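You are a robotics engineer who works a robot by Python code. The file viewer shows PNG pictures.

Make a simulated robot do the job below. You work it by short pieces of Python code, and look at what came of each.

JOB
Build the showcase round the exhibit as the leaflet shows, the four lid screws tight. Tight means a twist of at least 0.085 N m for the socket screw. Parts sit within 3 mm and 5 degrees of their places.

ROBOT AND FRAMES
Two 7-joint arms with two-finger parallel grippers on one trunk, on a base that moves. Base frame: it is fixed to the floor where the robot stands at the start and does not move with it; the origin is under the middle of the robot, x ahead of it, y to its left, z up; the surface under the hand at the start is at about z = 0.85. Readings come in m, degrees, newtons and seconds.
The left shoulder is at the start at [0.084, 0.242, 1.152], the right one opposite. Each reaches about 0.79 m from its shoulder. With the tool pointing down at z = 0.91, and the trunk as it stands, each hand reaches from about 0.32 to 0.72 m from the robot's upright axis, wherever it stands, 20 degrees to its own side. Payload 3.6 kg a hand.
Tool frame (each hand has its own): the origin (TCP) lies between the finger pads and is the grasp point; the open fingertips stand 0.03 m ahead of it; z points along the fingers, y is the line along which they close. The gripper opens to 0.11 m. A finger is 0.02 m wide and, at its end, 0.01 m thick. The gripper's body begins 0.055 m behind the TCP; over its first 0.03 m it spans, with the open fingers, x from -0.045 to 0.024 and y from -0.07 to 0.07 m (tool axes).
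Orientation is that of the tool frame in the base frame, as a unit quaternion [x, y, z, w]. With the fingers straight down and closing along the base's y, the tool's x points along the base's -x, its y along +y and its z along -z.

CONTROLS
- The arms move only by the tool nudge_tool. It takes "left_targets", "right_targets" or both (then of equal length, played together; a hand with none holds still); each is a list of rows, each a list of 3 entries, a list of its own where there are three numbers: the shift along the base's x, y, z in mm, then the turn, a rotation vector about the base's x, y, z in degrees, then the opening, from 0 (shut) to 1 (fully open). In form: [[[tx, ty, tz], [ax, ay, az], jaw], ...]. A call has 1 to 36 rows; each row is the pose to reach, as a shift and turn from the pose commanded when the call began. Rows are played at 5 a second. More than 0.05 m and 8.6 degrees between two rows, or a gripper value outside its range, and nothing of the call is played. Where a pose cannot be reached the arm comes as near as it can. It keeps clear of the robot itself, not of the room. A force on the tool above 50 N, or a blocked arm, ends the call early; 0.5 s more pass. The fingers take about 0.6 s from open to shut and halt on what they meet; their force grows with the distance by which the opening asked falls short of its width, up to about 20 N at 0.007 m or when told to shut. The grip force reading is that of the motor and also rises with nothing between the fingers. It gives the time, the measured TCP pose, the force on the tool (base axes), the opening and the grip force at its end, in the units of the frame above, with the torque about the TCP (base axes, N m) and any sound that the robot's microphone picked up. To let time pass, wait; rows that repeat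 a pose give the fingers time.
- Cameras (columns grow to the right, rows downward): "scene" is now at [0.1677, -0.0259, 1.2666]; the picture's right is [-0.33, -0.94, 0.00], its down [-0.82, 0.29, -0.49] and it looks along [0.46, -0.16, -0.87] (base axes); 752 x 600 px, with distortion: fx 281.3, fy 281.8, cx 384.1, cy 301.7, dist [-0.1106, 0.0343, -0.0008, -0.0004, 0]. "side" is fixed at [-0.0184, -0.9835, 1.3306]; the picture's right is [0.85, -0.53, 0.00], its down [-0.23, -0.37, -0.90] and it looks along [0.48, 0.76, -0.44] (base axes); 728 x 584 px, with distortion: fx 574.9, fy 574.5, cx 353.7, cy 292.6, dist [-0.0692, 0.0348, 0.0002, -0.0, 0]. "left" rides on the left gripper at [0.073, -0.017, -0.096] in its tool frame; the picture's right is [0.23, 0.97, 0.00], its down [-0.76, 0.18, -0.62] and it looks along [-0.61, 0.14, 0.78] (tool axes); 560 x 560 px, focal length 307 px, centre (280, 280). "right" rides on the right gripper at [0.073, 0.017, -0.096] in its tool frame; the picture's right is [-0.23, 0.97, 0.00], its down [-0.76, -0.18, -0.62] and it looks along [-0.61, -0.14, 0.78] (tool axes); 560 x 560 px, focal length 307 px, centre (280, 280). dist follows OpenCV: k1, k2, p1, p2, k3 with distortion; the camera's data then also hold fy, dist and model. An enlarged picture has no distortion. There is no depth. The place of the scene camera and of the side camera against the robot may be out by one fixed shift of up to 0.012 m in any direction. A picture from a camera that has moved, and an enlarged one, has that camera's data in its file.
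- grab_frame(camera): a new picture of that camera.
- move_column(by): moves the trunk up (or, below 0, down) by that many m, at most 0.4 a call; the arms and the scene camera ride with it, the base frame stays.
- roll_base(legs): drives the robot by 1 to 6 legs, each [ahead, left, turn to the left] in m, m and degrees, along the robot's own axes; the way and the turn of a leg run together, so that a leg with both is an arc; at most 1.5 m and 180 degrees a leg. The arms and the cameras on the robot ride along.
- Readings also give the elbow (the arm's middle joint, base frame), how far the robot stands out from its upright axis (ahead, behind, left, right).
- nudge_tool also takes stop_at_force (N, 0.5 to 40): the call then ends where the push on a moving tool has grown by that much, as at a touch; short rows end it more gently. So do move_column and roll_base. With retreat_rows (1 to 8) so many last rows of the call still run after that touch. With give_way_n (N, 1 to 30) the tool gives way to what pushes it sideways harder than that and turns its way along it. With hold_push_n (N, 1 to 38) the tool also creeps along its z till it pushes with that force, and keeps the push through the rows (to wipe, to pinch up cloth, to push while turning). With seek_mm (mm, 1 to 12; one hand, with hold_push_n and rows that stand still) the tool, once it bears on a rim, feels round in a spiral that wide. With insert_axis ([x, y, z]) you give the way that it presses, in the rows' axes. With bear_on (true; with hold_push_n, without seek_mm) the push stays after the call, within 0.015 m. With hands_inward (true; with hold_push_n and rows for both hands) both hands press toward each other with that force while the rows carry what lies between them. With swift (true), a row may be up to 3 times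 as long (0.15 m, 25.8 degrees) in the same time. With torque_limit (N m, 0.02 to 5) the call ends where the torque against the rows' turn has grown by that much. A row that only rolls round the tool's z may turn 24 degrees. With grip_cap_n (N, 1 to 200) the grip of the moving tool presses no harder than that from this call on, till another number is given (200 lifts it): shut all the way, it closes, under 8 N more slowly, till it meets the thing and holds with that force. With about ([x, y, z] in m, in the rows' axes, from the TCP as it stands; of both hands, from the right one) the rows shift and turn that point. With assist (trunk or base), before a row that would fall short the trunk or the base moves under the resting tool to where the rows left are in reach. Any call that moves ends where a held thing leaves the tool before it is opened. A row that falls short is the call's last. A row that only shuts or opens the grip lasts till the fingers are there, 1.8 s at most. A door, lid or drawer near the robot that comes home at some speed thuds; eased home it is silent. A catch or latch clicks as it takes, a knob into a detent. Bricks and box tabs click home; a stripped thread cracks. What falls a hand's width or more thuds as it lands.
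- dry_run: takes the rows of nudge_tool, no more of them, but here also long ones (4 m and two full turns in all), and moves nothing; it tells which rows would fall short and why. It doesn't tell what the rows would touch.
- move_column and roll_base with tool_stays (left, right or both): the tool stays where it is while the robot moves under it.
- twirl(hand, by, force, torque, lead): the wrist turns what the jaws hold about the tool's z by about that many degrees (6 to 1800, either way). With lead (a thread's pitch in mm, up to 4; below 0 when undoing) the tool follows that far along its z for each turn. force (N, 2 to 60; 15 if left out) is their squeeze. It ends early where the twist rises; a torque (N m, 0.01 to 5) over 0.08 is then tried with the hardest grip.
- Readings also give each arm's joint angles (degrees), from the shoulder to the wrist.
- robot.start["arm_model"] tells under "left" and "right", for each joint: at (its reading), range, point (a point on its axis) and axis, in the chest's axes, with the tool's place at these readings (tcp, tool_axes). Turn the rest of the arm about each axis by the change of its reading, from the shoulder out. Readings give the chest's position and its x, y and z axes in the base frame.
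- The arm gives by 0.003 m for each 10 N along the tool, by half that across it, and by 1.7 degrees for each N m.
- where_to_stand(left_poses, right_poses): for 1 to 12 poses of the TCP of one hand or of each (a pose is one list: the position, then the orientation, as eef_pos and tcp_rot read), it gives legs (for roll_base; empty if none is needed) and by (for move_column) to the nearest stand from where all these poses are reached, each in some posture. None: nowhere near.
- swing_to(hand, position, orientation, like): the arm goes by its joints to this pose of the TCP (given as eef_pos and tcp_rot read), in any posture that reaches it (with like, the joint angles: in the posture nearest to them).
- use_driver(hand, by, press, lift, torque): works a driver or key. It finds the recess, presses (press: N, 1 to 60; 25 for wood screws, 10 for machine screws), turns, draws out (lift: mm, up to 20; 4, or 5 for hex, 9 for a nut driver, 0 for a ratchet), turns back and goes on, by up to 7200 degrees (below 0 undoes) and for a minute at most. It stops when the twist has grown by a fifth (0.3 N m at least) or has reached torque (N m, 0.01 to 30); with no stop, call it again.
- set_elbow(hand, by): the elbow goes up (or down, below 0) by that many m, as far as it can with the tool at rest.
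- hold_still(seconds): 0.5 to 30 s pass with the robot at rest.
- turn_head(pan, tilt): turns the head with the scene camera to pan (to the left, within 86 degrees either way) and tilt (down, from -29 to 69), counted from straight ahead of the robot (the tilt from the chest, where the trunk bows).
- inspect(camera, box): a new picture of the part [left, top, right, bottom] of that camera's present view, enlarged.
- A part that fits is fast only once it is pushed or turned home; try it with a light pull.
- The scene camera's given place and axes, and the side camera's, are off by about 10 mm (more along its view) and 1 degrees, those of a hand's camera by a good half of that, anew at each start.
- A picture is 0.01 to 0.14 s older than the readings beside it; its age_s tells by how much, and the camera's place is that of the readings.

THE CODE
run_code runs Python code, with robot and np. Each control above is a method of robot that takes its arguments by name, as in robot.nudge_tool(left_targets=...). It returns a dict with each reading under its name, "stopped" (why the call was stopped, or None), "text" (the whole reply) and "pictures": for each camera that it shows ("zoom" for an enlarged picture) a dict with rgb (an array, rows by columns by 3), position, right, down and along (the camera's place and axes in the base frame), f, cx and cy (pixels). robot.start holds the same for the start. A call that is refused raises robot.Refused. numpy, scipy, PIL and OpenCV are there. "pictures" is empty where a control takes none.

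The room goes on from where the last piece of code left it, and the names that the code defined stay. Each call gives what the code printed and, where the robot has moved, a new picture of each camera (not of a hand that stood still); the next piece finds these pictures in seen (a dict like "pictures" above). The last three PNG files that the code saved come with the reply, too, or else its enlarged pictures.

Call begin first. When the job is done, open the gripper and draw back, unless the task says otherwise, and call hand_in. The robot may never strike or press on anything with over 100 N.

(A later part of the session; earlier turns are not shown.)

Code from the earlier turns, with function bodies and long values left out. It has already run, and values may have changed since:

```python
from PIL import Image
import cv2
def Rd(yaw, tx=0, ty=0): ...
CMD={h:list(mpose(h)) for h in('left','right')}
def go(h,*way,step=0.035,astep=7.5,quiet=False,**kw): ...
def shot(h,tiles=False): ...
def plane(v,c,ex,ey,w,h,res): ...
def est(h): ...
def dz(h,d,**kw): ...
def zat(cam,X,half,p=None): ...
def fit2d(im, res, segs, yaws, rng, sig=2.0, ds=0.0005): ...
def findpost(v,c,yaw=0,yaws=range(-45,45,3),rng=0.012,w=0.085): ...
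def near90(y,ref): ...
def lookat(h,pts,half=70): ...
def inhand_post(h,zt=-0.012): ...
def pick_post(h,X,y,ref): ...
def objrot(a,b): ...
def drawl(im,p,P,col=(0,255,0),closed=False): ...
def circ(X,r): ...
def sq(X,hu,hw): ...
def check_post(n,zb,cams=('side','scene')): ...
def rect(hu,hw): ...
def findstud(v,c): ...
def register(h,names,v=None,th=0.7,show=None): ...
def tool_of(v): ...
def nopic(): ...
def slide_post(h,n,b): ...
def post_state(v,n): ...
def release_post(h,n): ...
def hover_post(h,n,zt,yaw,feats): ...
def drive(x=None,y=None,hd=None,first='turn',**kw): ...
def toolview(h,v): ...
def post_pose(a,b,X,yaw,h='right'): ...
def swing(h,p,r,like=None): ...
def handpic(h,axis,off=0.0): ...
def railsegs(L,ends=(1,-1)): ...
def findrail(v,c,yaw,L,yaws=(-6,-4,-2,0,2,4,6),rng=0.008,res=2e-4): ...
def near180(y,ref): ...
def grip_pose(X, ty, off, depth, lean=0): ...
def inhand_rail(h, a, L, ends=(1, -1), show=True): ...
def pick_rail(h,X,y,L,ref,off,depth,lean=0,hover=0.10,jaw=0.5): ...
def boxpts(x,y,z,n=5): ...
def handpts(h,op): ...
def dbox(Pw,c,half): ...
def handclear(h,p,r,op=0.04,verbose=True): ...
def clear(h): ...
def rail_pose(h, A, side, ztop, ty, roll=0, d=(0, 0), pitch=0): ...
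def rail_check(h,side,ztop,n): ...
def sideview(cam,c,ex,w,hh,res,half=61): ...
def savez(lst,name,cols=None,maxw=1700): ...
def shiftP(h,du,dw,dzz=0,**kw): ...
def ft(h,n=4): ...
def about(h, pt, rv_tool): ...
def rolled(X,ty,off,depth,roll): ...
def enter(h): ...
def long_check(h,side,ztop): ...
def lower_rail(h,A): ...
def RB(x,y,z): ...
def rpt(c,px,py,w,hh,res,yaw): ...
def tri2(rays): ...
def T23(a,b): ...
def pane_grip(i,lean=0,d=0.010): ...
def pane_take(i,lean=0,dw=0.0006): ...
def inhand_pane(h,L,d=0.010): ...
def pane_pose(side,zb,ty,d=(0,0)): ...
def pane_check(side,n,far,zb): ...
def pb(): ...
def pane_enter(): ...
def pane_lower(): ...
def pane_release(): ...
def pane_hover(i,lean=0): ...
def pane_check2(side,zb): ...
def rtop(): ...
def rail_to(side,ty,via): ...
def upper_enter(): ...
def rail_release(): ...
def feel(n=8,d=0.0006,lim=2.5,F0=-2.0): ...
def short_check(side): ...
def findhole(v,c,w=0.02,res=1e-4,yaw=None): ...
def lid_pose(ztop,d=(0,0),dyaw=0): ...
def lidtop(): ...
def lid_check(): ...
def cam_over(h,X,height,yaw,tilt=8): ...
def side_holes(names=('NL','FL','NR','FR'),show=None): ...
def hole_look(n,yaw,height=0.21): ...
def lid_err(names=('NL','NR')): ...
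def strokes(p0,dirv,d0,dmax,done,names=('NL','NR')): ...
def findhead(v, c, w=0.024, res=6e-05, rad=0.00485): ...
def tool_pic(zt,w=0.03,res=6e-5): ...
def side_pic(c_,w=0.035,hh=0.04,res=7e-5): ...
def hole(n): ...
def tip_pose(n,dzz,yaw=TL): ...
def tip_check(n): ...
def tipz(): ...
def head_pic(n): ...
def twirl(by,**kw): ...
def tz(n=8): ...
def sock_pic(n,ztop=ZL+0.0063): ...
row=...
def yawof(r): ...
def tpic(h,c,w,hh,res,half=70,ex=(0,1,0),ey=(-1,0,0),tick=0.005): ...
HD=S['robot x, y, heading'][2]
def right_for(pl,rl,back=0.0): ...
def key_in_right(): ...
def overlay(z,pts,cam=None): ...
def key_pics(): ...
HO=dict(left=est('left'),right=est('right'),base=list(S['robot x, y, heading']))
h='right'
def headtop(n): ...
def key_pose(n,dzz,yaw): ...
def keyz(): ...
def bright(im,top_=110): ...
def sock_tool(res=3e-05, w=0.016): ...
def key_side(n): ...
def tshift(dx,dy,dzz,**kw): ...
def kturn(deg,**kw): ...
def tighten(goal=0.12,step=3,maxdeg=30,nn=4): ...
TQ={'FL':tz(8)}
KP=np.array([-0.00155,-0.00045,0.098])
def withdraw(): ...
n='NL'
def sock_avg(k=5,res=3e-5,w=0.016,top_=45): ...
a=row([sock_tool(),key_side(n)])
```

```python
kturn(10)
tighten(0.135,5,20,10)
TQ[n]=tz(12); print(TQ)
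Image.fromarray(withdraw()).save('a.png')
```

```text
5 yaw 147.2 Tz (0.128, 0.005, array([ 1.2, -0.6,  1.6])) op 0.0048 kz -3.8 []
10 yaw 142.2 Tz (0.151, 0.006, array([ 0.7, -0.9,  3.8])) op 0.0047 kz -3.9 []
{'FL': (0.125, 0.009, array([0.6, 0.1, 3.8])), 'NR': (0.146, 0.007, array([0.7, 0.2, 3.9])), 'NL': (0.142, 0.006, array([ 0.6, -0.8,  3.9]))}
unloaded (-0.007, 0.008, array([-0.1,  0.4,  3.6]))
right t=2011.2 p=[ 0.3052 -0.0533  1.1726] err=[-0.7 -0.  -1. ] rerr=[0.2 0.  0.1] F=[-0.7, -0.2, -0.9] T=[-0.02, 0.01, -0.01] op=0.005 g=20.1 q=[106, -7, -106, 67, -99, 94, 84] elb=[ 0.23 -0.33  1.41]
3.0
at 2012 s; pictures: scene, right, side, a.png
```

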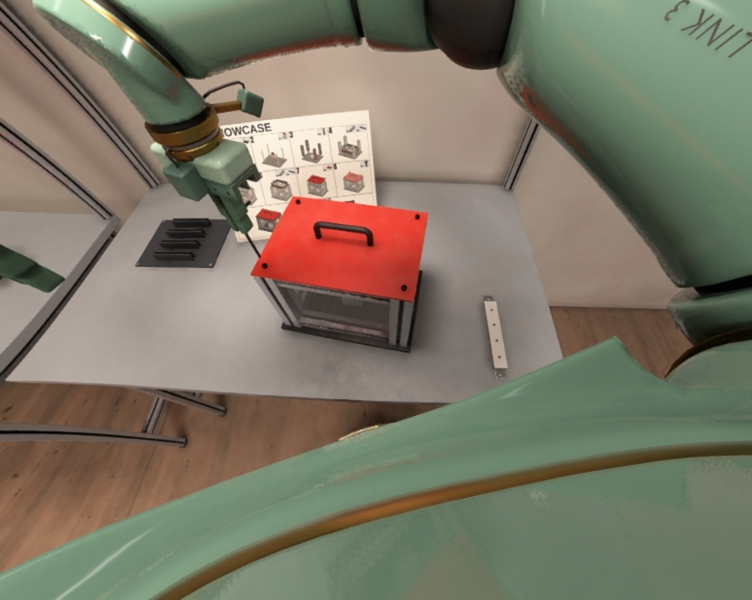

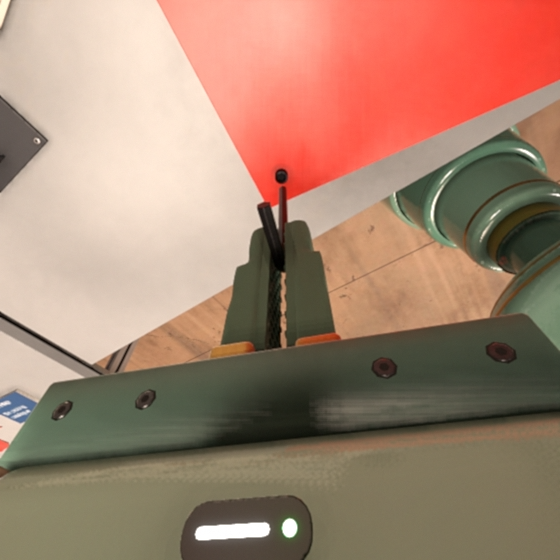

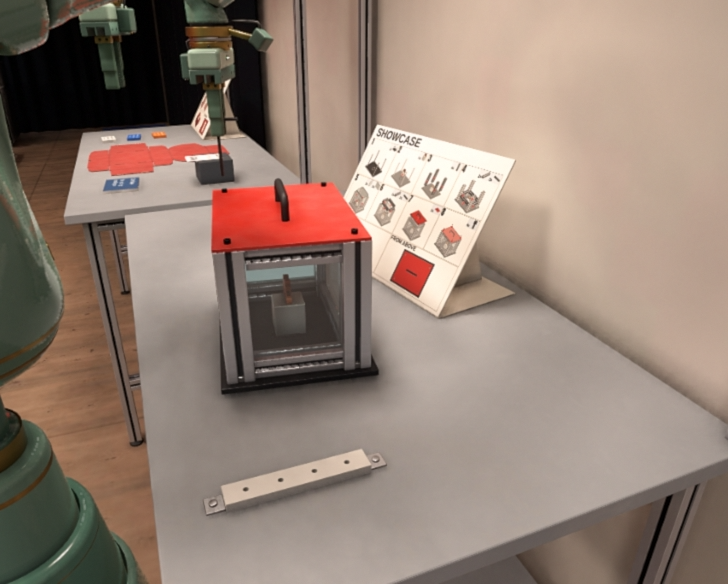

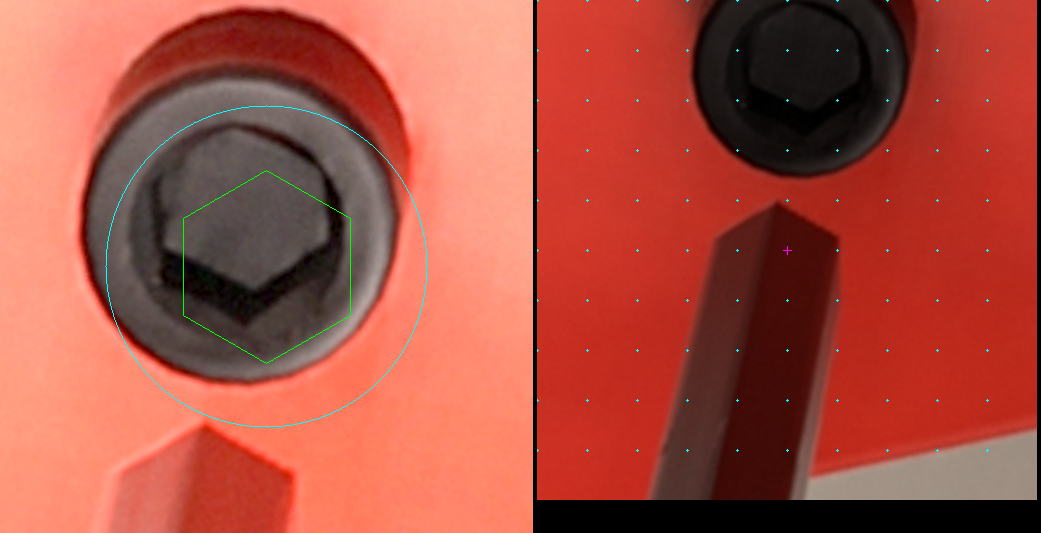

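```python
KP=np.array([-0.00095,-0.0004,0.098])
p0=CMD[h][0]; go(h,((p0[0],p0[1],1.245),),quiet=True)
n='FR'; yaw=-110
r=go(h,key_pose(n,0.075,yaw),key_pose(n,0.035,yaw)); r=go(h,key_pose(n,0.022,yaw),step=0.007,stop_at_force=3)
Image.fromarray(row([sock_tool(),sock_avg(),key_side(n)])).save('b.png'); print(keyz())
```

```text
right t=2016.3 p=[ 0.3806 -0.3448  1.2046] err=[-0.9  0.1 -0.7] rerr=[-0.2 -0.3 -0. ] F=[0.3, -0.5, 0.6] T=[-0.01, 0.02, 0.02] op=0.005 g=20.2 q=[117, 39, -117, 95, -100, 93, -38] elb=[ 0.21 -0.58  1.45]
right t=2017.1 p=[ 0.3818 -0.3446  1.1931] err=[0.3 0.3 0.8] rerr=[-0.2 -0.3 -0. ] F=[0.7, 0.4, -0.5] T=[-0.03, 0.02, -0.01] op=0.005 g=20.3 q=[116, 39, -117, 95, -100, 92, -36] elb=[ 0.22 -0.58  1.44]
22.2
at 2017 s; pictures: scene, right, side, b.png
```

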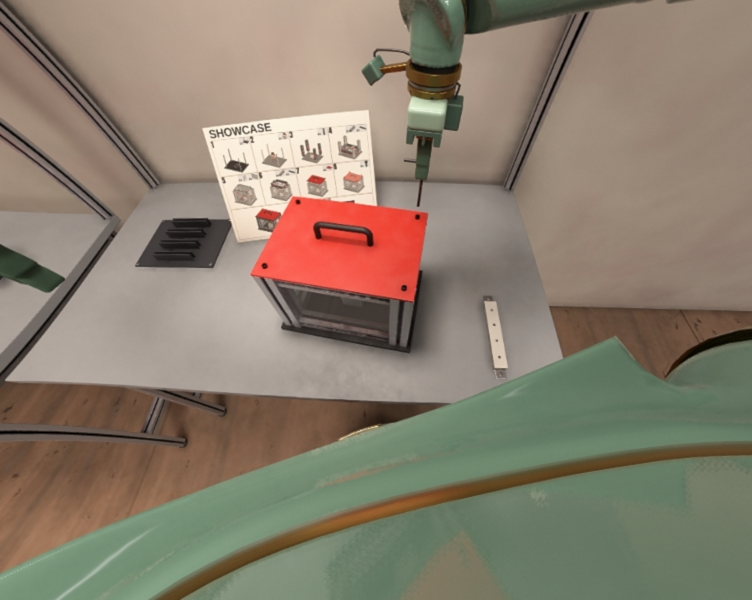

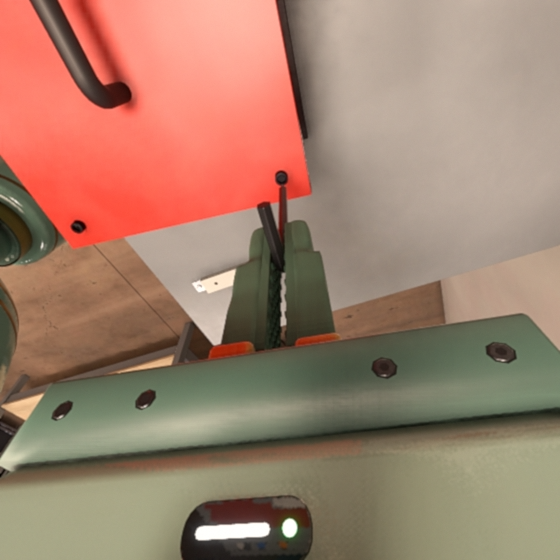

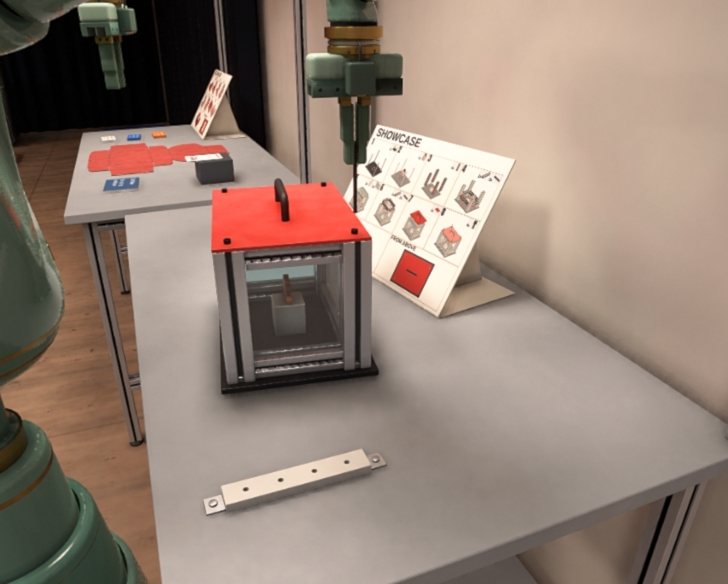

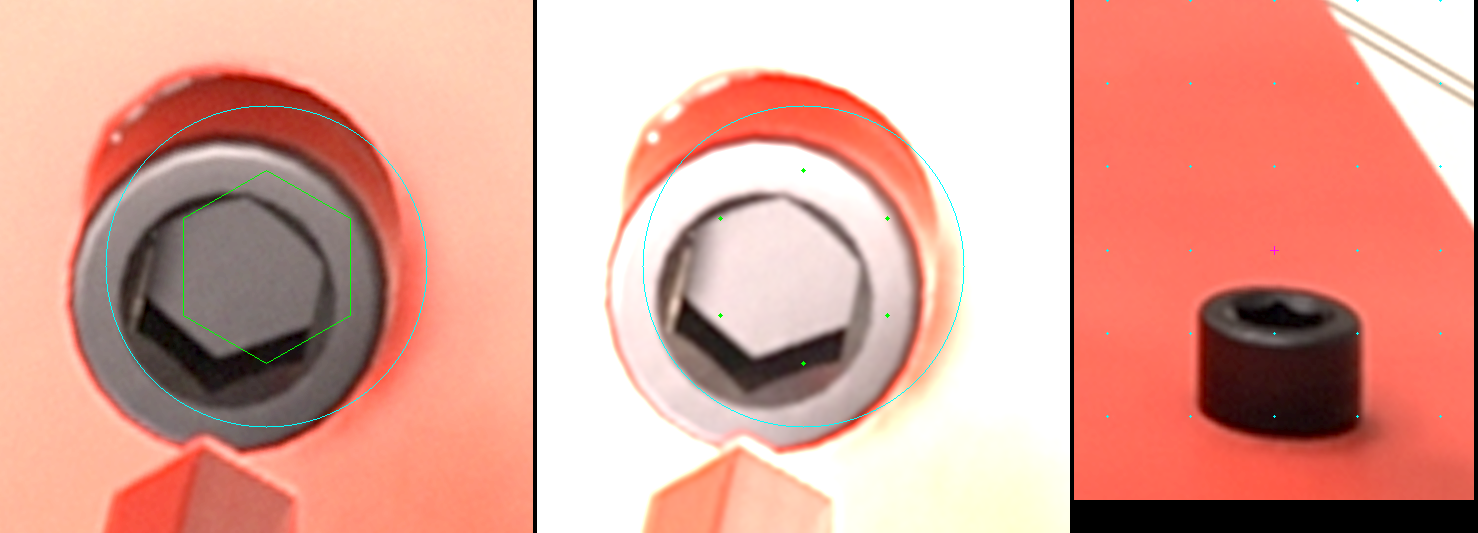

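```python
tshift(-0.8,-1.1,0,quiet=True); kturn(10); dz(h,0,gain=0,quiet=True)
a=sock_tool()
r=tshift(0,0,-18.5,step=0.006,stop_at_force=3)
Image.fromarray(row([a,sock_tool(),key_side(n)])).save('a.png'); print(keyz())
```

```text
right t=2020.3 p=[ 0.3815 -0.346   1.1729] err=[ 1.2 -0.5 -1. ] rerr=[-0.1  0.1  0.1] F=[-0.3, -0.1, 0.0] T=[-0.01, -0.01, 0.01] op=0.005 g=19.7 q=[113, 39, -117, 96, -102, 90, -26] elb=[ 0.22 -0.58  1.43]
3.0
at 2020 s; pictures: scene, right, side, a.png
```

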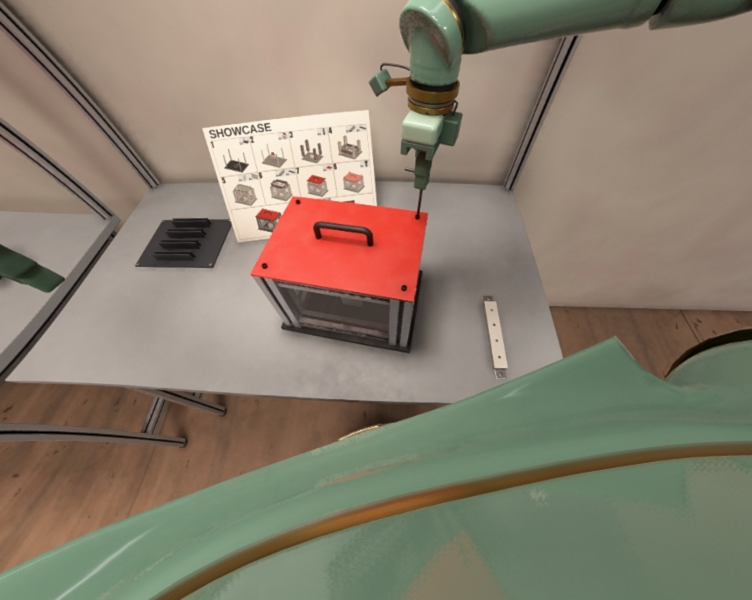

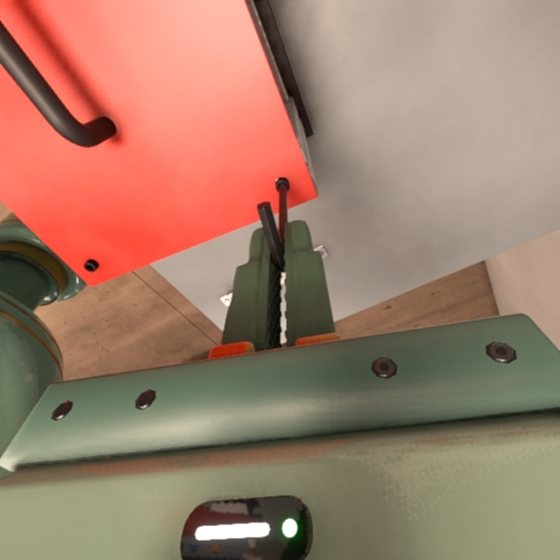

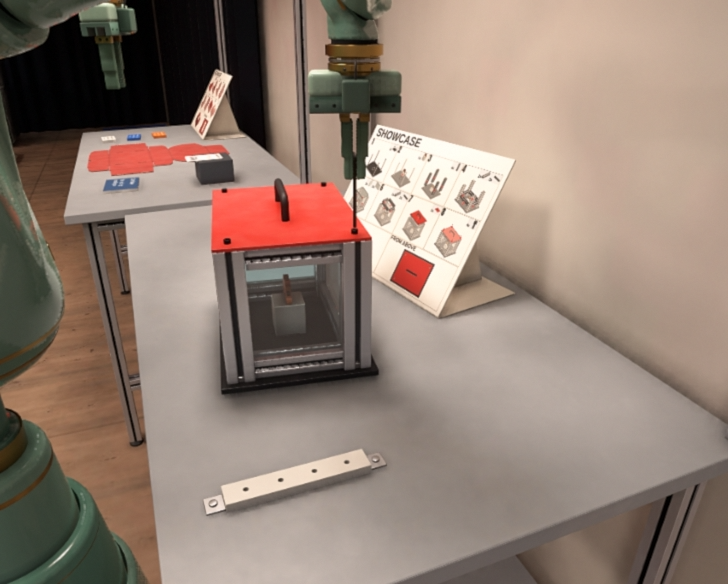

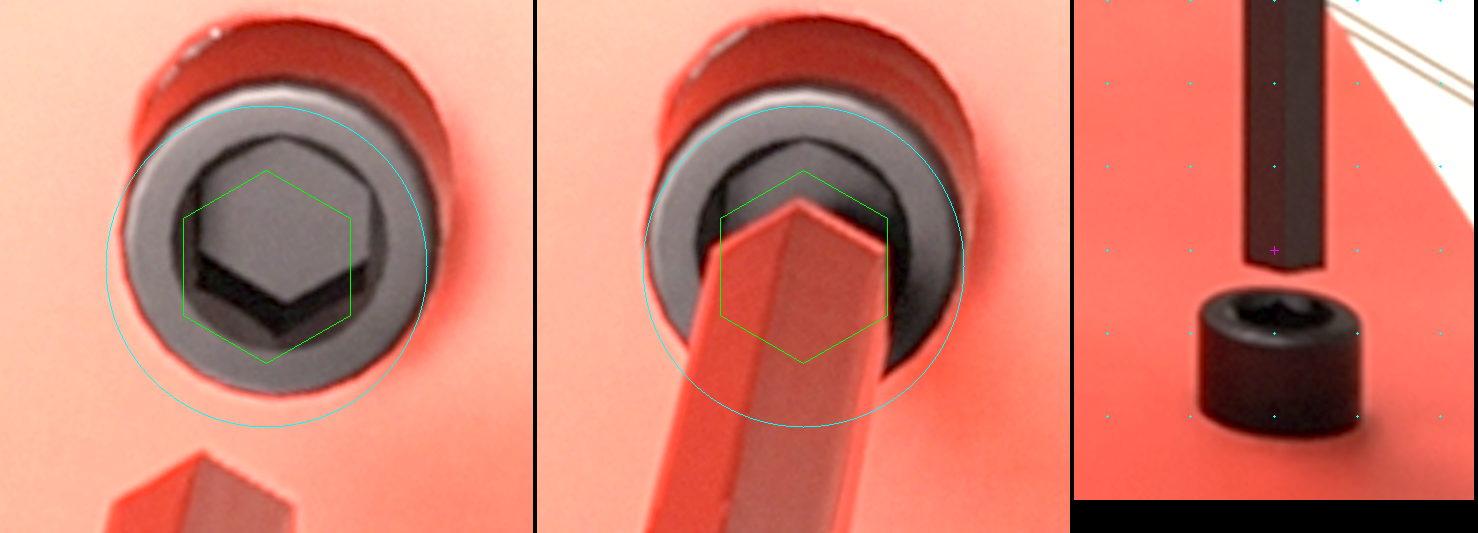

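```python
tshift(0.7,-0.1,-1.5,quiet=True)
r=tshift(0,0,-6.8,step=0.0015,stop_at_force=6)
print(keyz(),ft(h,4))
a=row([sock_tool(),key_side(n)])
if keyz()<-2.5:
    tighten(0.09,10,100,6)
Image.fromarray(row([a,sock_tool(),key_side(n)])).save('a.png')
```

```text
right t=2022.3 p=[ 0.3792 -0.3436  1.1668] err=[-1.4  1.3  1.2] rerr=[-0.2 -0.2  0.2] F=[1.1, -0.4, 2.1] T=[-0.1, -0.02, -0.02] op=0.005 g=19.7 q=[112, 39, -117, 96, -102, 90, -25] elb=[ 0.22 -0.58  1.42]
-3.2 (array([ 0.7535, -0.4287,  3.0325]), array([-0.0529, -0.0747, -0.0125]))
10 yaw -129.7 Tz (0.007, 0.007, array([-0.5, -0.4,  1.2])) op 0.005 kz -4.4 []
20 yaw -139.8 Tz (0.037, 0.004, array([-0.5, -0.3,  1.3])) op 0.005 kz -4.8 []
30 yaw -149.9 Tz (0.022, 0.012, array([ 1.2, -0.1,  1.5])) op 0.005 kz -4.4 []
40 yaw -159.6 Tz (0.035, 0.009, array([1.2, 0.6, 1.4])) op 0.005 kz -4.5 []
50 yaw -170.0 Tz (0.065, 0.011, array([ 1.2, -0.4,  1.6])) op 0.005 kz -4.0 []
60 yaw -179.9 Tz (0.078, 0.007, array([1.6, 0.8, 1.4])) op 0.005 kz -4.4 []
70 yaw 170.3 Tz (0.108, 0.005, array([ 1.2, -0.1,  1.8])) op 0.0051 kz -4.4 []
at 2054 s; pictures: scene, right, side, a.png
```

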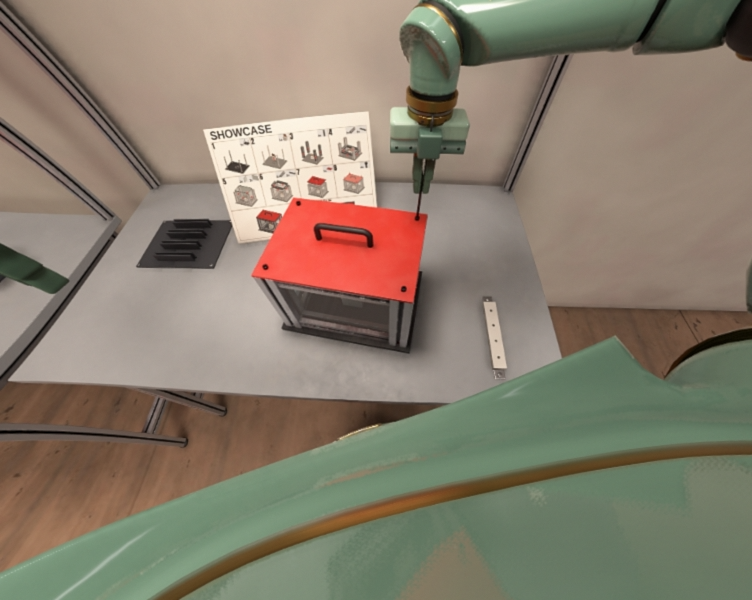

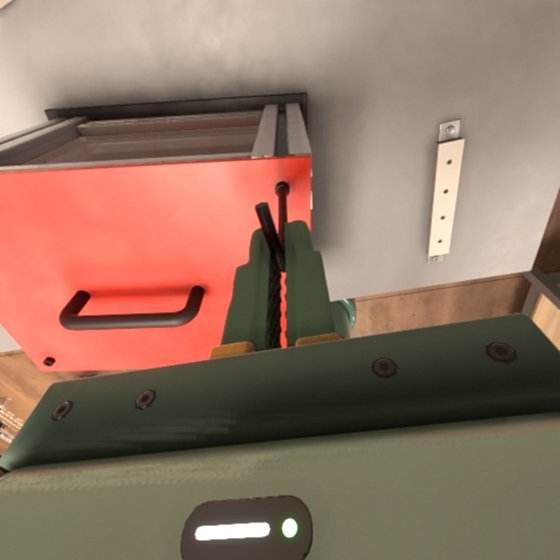

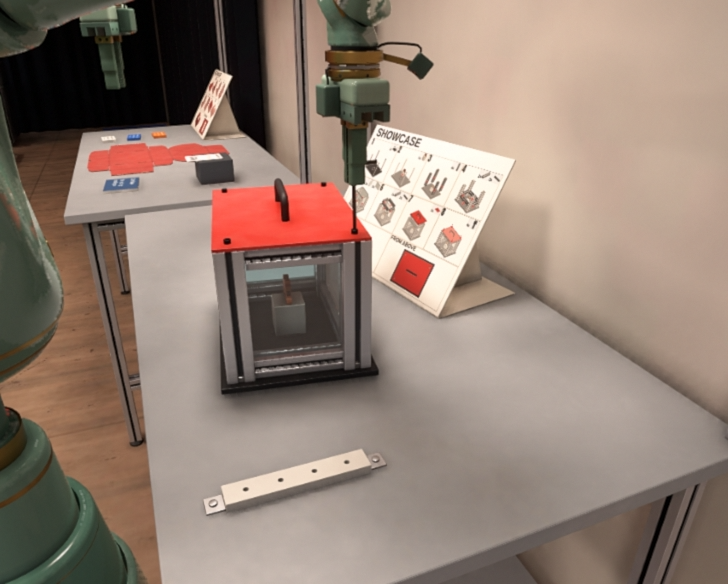

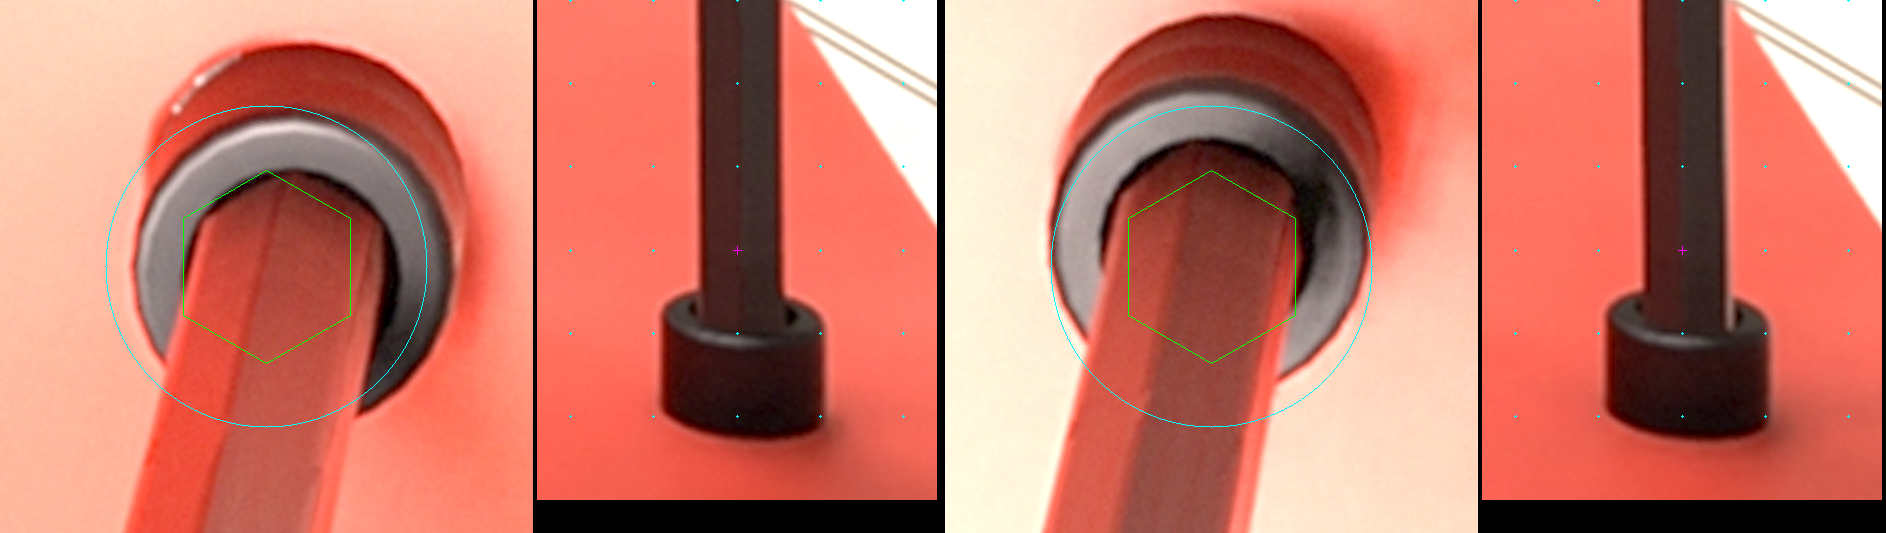

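```python
kturn(10)
tighten(0.135,5,20,10)
TQ[n]=tz(12); print(TQ)
Image.fromarray(withdraw()).save('a.png')
```

```text
5 yaw 155.3 Tz (0.132, 0.004, array([ 1.6, -0.4,  1.6])) op 0.0047 kz -4.1 []
10 yaw 150.2 Tz (0.16, 0.008, array([ 1.4, -0.4,  1.8])) op 0.0047 kz -4.0 []
{'FL': (0.125, 0.009, array([0.6, 0.1, 3.8])), 'NR': (0.146, 0.007, array([0.7, 0.2, 3.9])), 'NL': (0.142, 0.006, array([ 0.6, -0.8,  3.9])), 'FR': (0.113, 0.005, array([ 0.9, -0.3,  1.6]))}
unloaded (0.02, 0.013, array([-0.2,  0.2,  1.3]))
right t=2076.4 p=[ 0.3799 -0.3473  1.1728] err=[-0.6 -1.1 -0.8] rerr=[ 0.1  0.2 -0.4] F=[0.5, 0.4, -0.7] T=[0.01, 0.03, 0.02] op=0.0046 g=19.6 q=[109, 40, -111, 96, -107, 94, 58] elb=[ 0.22 -0.58  1.42]
3.0
at 2077 s; pictures: scene, right, side, a.png
```

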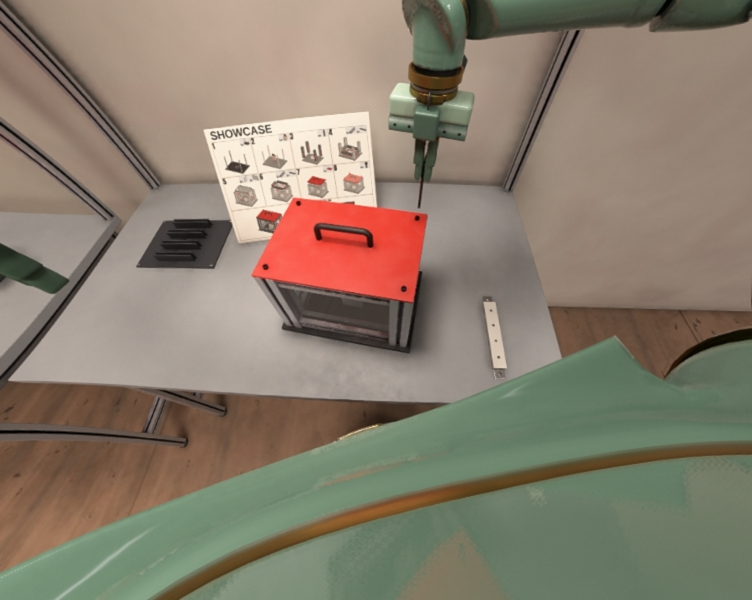

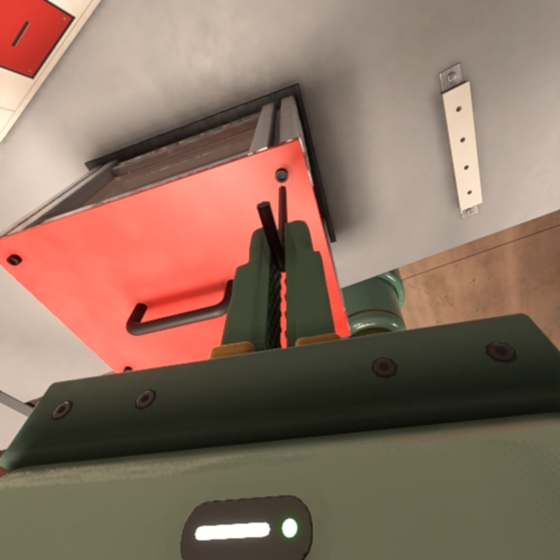

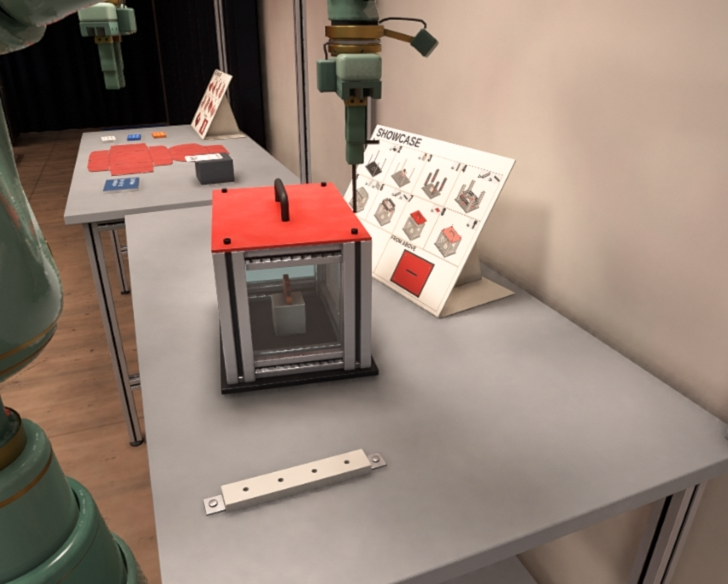

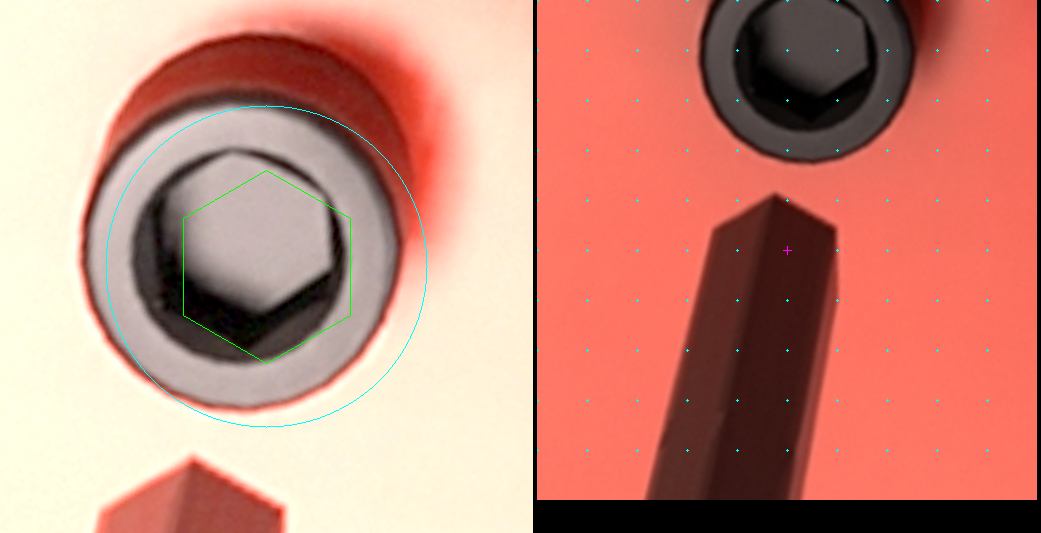

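```python
KP=np.array([-0.0006,-0.0005,0.098])
p0=CMD[h][0]; go(h,((p0[0],p0[1],1.25),),((0.33,-0.33,1.25),Rd(-150)),quiet=True)
drive(-0.053,-0.149,10.1)
n='FL'; yaw=-138.3
r=go(h,key_pose(n,0.078,yaw),key_pose(n,0.035,yaw)); r=go(h,key_pose(n,0.022,yaw),step=0.007,stop_at_force=3)
Image.fromarray(row([sock_tool(),key_side(n)])).save('b.png'); print(keyz())
```

```text
base [-0.0513, -0.1469, 10.3] stopped None chest [-0.0398, -0.1444, 1.3521]
right t=2083.6 p=[ 0.4653 -0.1087  1.2051] err=[-0.5  1.6 -0.2] rerr=[-0.   0.1 -0.4] F=[-0.2, 0.0, 0.8] T=[-0.05, 0.03, 0.02] op=0.0046 g=19.8 q=[109, 11, -109, 72, -98, 97, -4] elb=[ 0.33 -0.36  1.43]
right t=2084.6 p=[ 0.4658 -0.1085  1.1937] err=[-0.   1.8  1.4] rerr=[-0.   0.1 -0.4] F=[0.5, -0.2, -0.1] T=[-0.02, -0.01, 0.03] op=0.0046 g=20.1 q=[108, 11, -110, 72, -99, 95, -4] elb=[ 0.33 -0.36  1.43]
23.0
at 2085 s; pictures: scene, right, left, side, b.png
```

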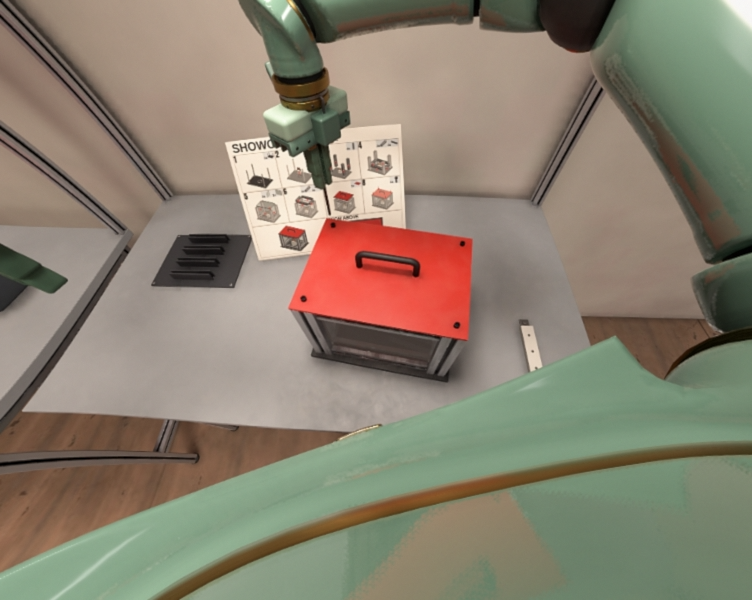

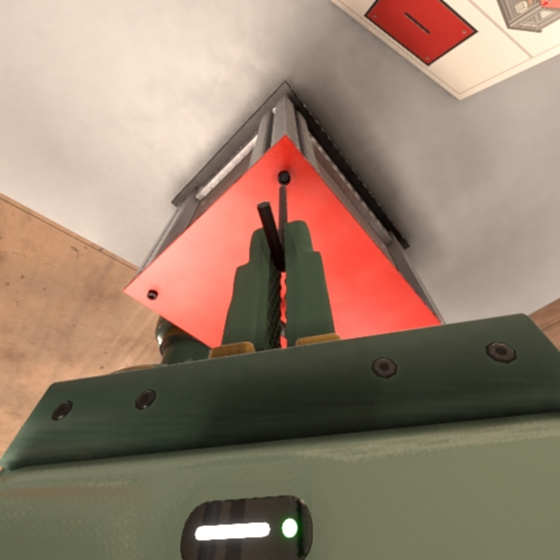

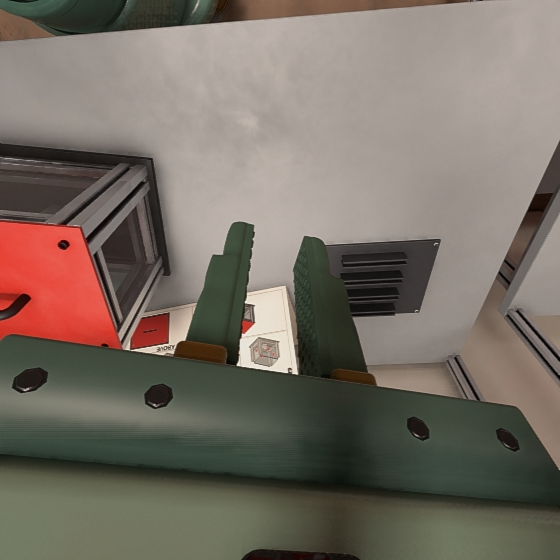

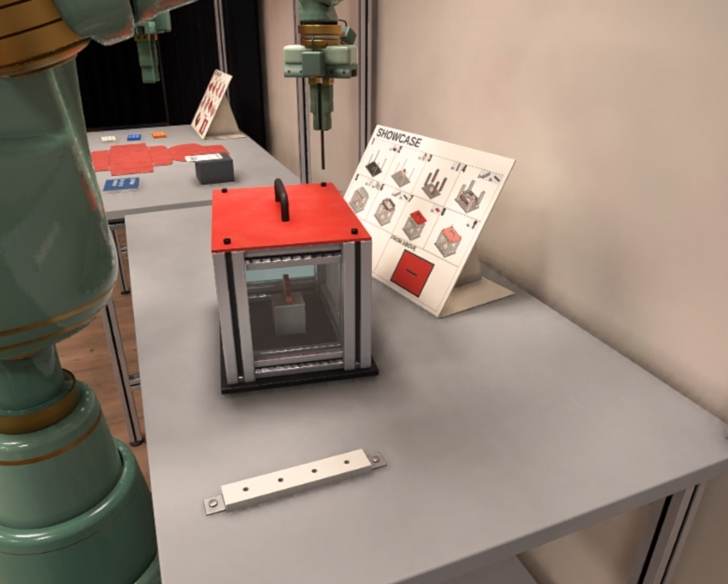

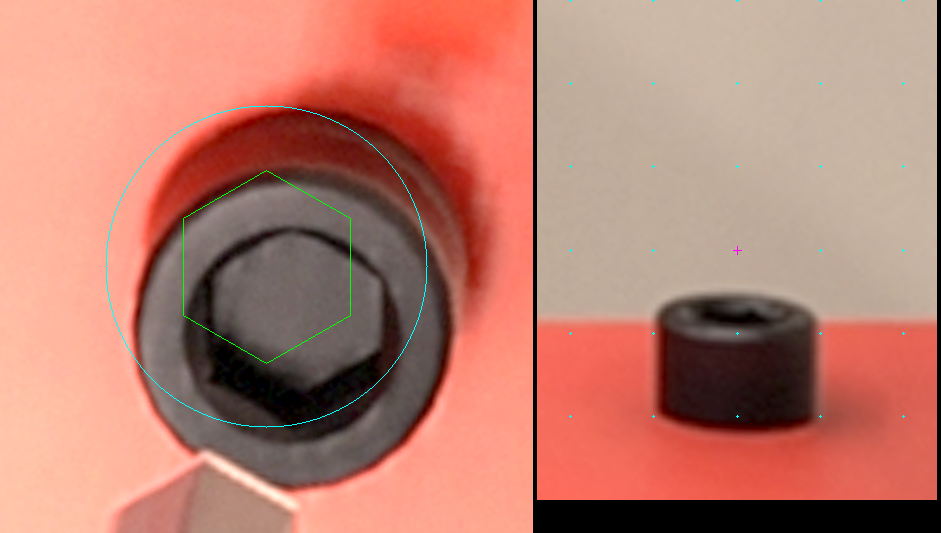

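```python
r=tshift(-1.6,0.8,-19,step=0.006,stop_at_force=3)
Image.fromarray(row([sock_tool(),key_side(n)])).save('a.png'); print(keyz())
```

```text
right t=2085.9 p=[ 0.4652 -0.1114  1.1749] err=[-0.1  0.   1.3] rerr=[-0.   0.1 -0.3] F=[-0.4, -0.1, 0.2] T=[0.01, 0.03, 0.01] op=0.0046 g=20.1 q=[106, 12, -110, 73, -100, 93, -2] elb=[ 0.33 -0.36  1.42]
4.3
at 2086 s; pictures: scene, right, side, a.png
```

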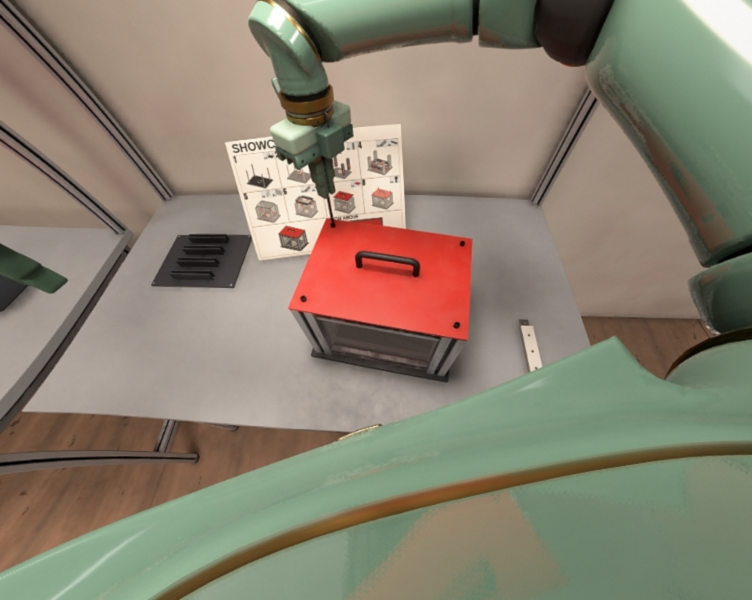

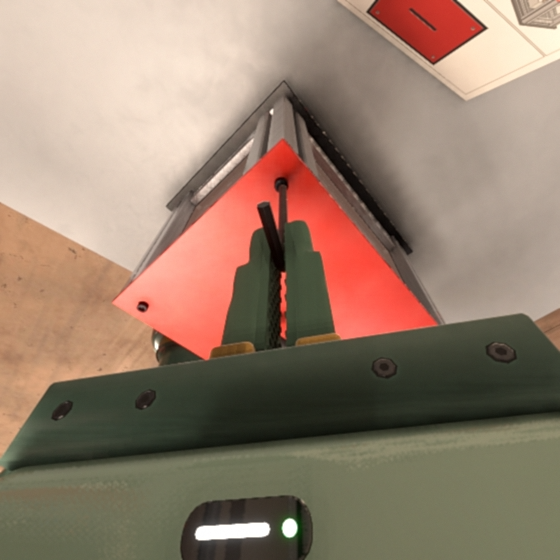

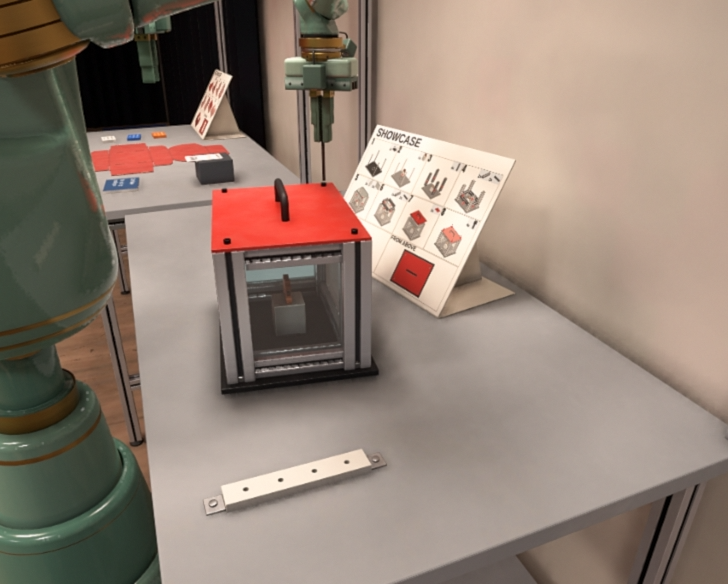

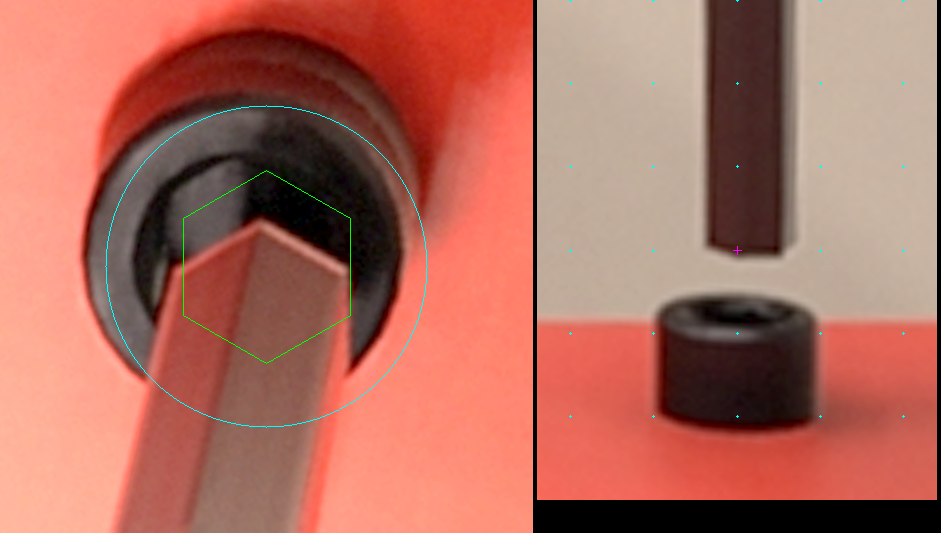

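```python
tshift(0.4,-0.75,-2.3,quiet=True)
a=sock_tool()
r=tshift(0,0,-6.5,step=0.0015,stop_at_force=6)
print(keyz(),ft(h,4))
if keyz()<-2.5:
    tighten(0.135,3,24,8)
Image.fromarray(row([a,sock_tool(),key_side(n)])).save('a.png')
```

```text
right t=2087.8 p=[ 0.4632 -0.1088  1.1663] err=[-1.9  1.8  1.5] rerr=[-0.1  0.  -0.3] F=[0.9, -0.1, 3.4] T=[-0.02, -0.02, 0.0] op=0.0046 g=20.2 q=[105, 12, -110, 73, -100, 92, -1] elb=[ 0.33 -0.36  1.41]
-4.5 (array([ 0.1188, -0.0796,  2.8575]), array([-0.0112, -0.0279,  0.01  ]))
3 yaw -141.1 Tz (0.008, 0.008, array([-0.5, -0.3,  3.2])) op 0.0046 kz -4.1 []
6 yaw -144.0 Tz (0.025, 0.007, array([-0.4,  0.6,  2.9])) op 0.0046 kz -4.0 []
9 yaw -147.1 Tz (0.089, 0.007, array([-0.5, -0.2,  3.1])) op 0.0046 kz -4.5 []
12 yaw -149.8 Tz (0.129, 0.003, array([0.6, 0.8, 3. ])) op 0.0047 kz -5.2 []
15 yaw -153.0 Tz (0.168, 0.013, array([0.8, 1. , 3.1])) op 0.0047 kz -5.2 []
at 2112 s; pictures: scene, right, side, a.png
```

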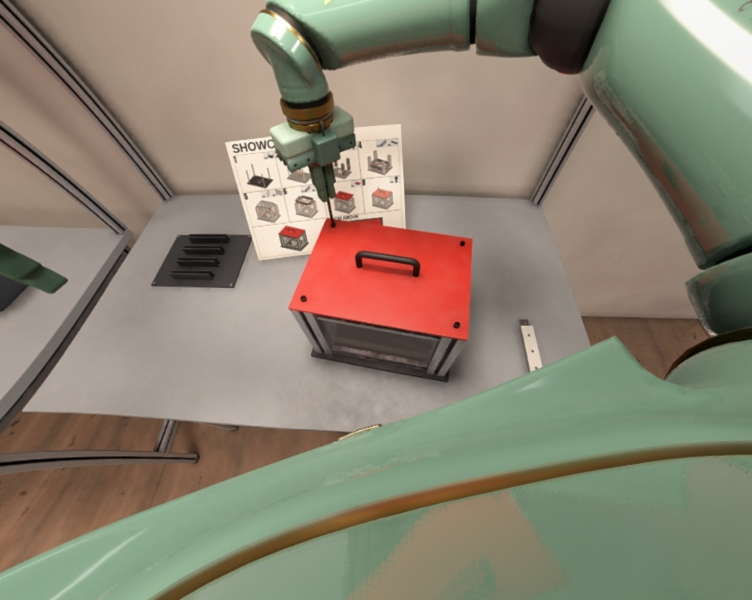

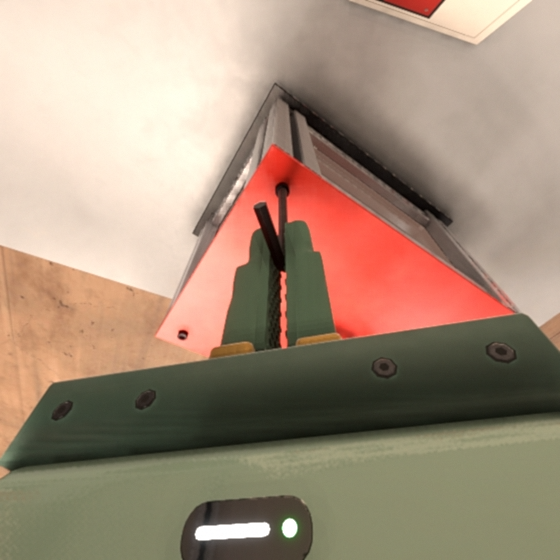

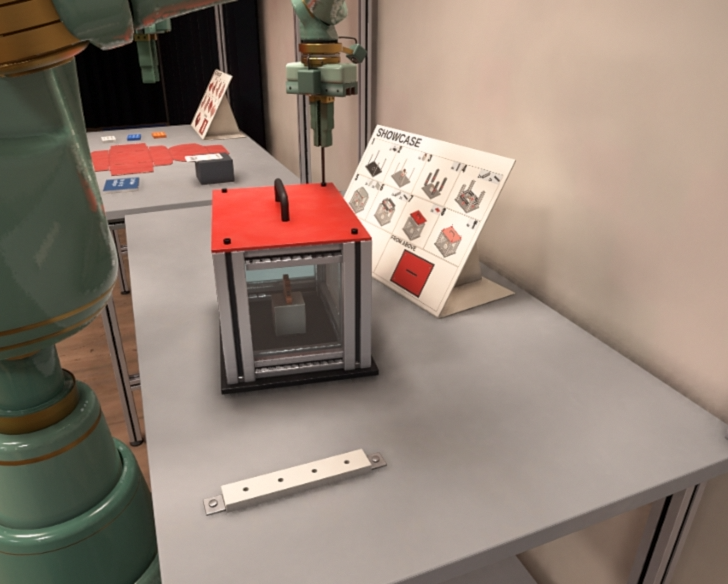

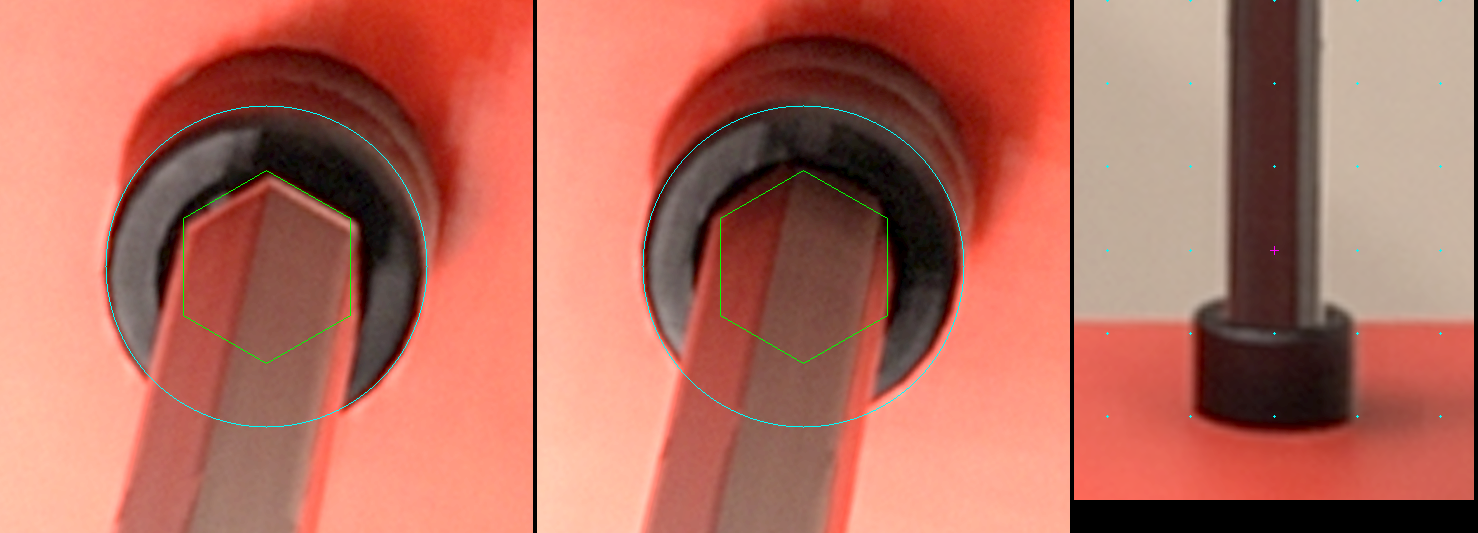

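```python
kturn(-1)
a=withdraw()
p0=CMD[h][0]; go(h,((p0[0],p0[1],1.25),),((0.40,-0.155,1.25),Rd(HD-180)),quiet=True)
pr,rr=HO['right']
go(h,(pr,rr)); go(h,(pr,rr),quiet=True)
# key outline in the right tool frame, as first gripped, for comparison
v=shot('right'); tv=toolview('right',v); z=zat('right',np.array([0.012,0,0.03]),62,tv)
c0=np.array([-0.0018,-0.0003,0.006]); b=overlay(z,[[c0+[0.032,0,0],c0,[-0.0006,-0.0005,0.098]]],'right')
p,r_=est(h); pts=[p+r_.apply(q) for q in (c0+[0.032,0,0],c0,np.array([-0.0006,-0.0005,0.098]))]
c=overlay(zat('side',p+r_.apply([0,0,0.05]),61),[pts],'side')
Image.fromarray(a).save('a.png'); Image.fromarray(row([b,c])).save('b.png')
```

```text
unloaded (-0.005, 0.006, array([0.6, 1. , 3.1]))
right t=2116.7 p=[ 0.4647 -0.1103  1.1721] err=[-0.4  0.4 -0.7] rerr=[0.2 0.3 0. ] F=[-0.5, -0.2, -0.3] T=[-0.03, 0.03, 0.01] op=0.0046 g=19.5 q=[106, 12, -110, 73, -100, 94, 6] elb=[ 0.33 -0.36  1.41]
1.8
right t=2121.7 p=[ 0.3757 -0.172   1.2097] err=[-1.4  0.5 -0.3] rerr=[-0.1  0.  -0.1] F=[-0.3, -0.5, 0.7] T=[0.0, 0.01, -0.01] op=0.0046 g=20.2 q=[88, 52, -86, 112, -83, 62, 35] elb=[ 0.28 -0.57  1.34]
at 2122 s; pictures: scene, right, side, a.png, b.png
```

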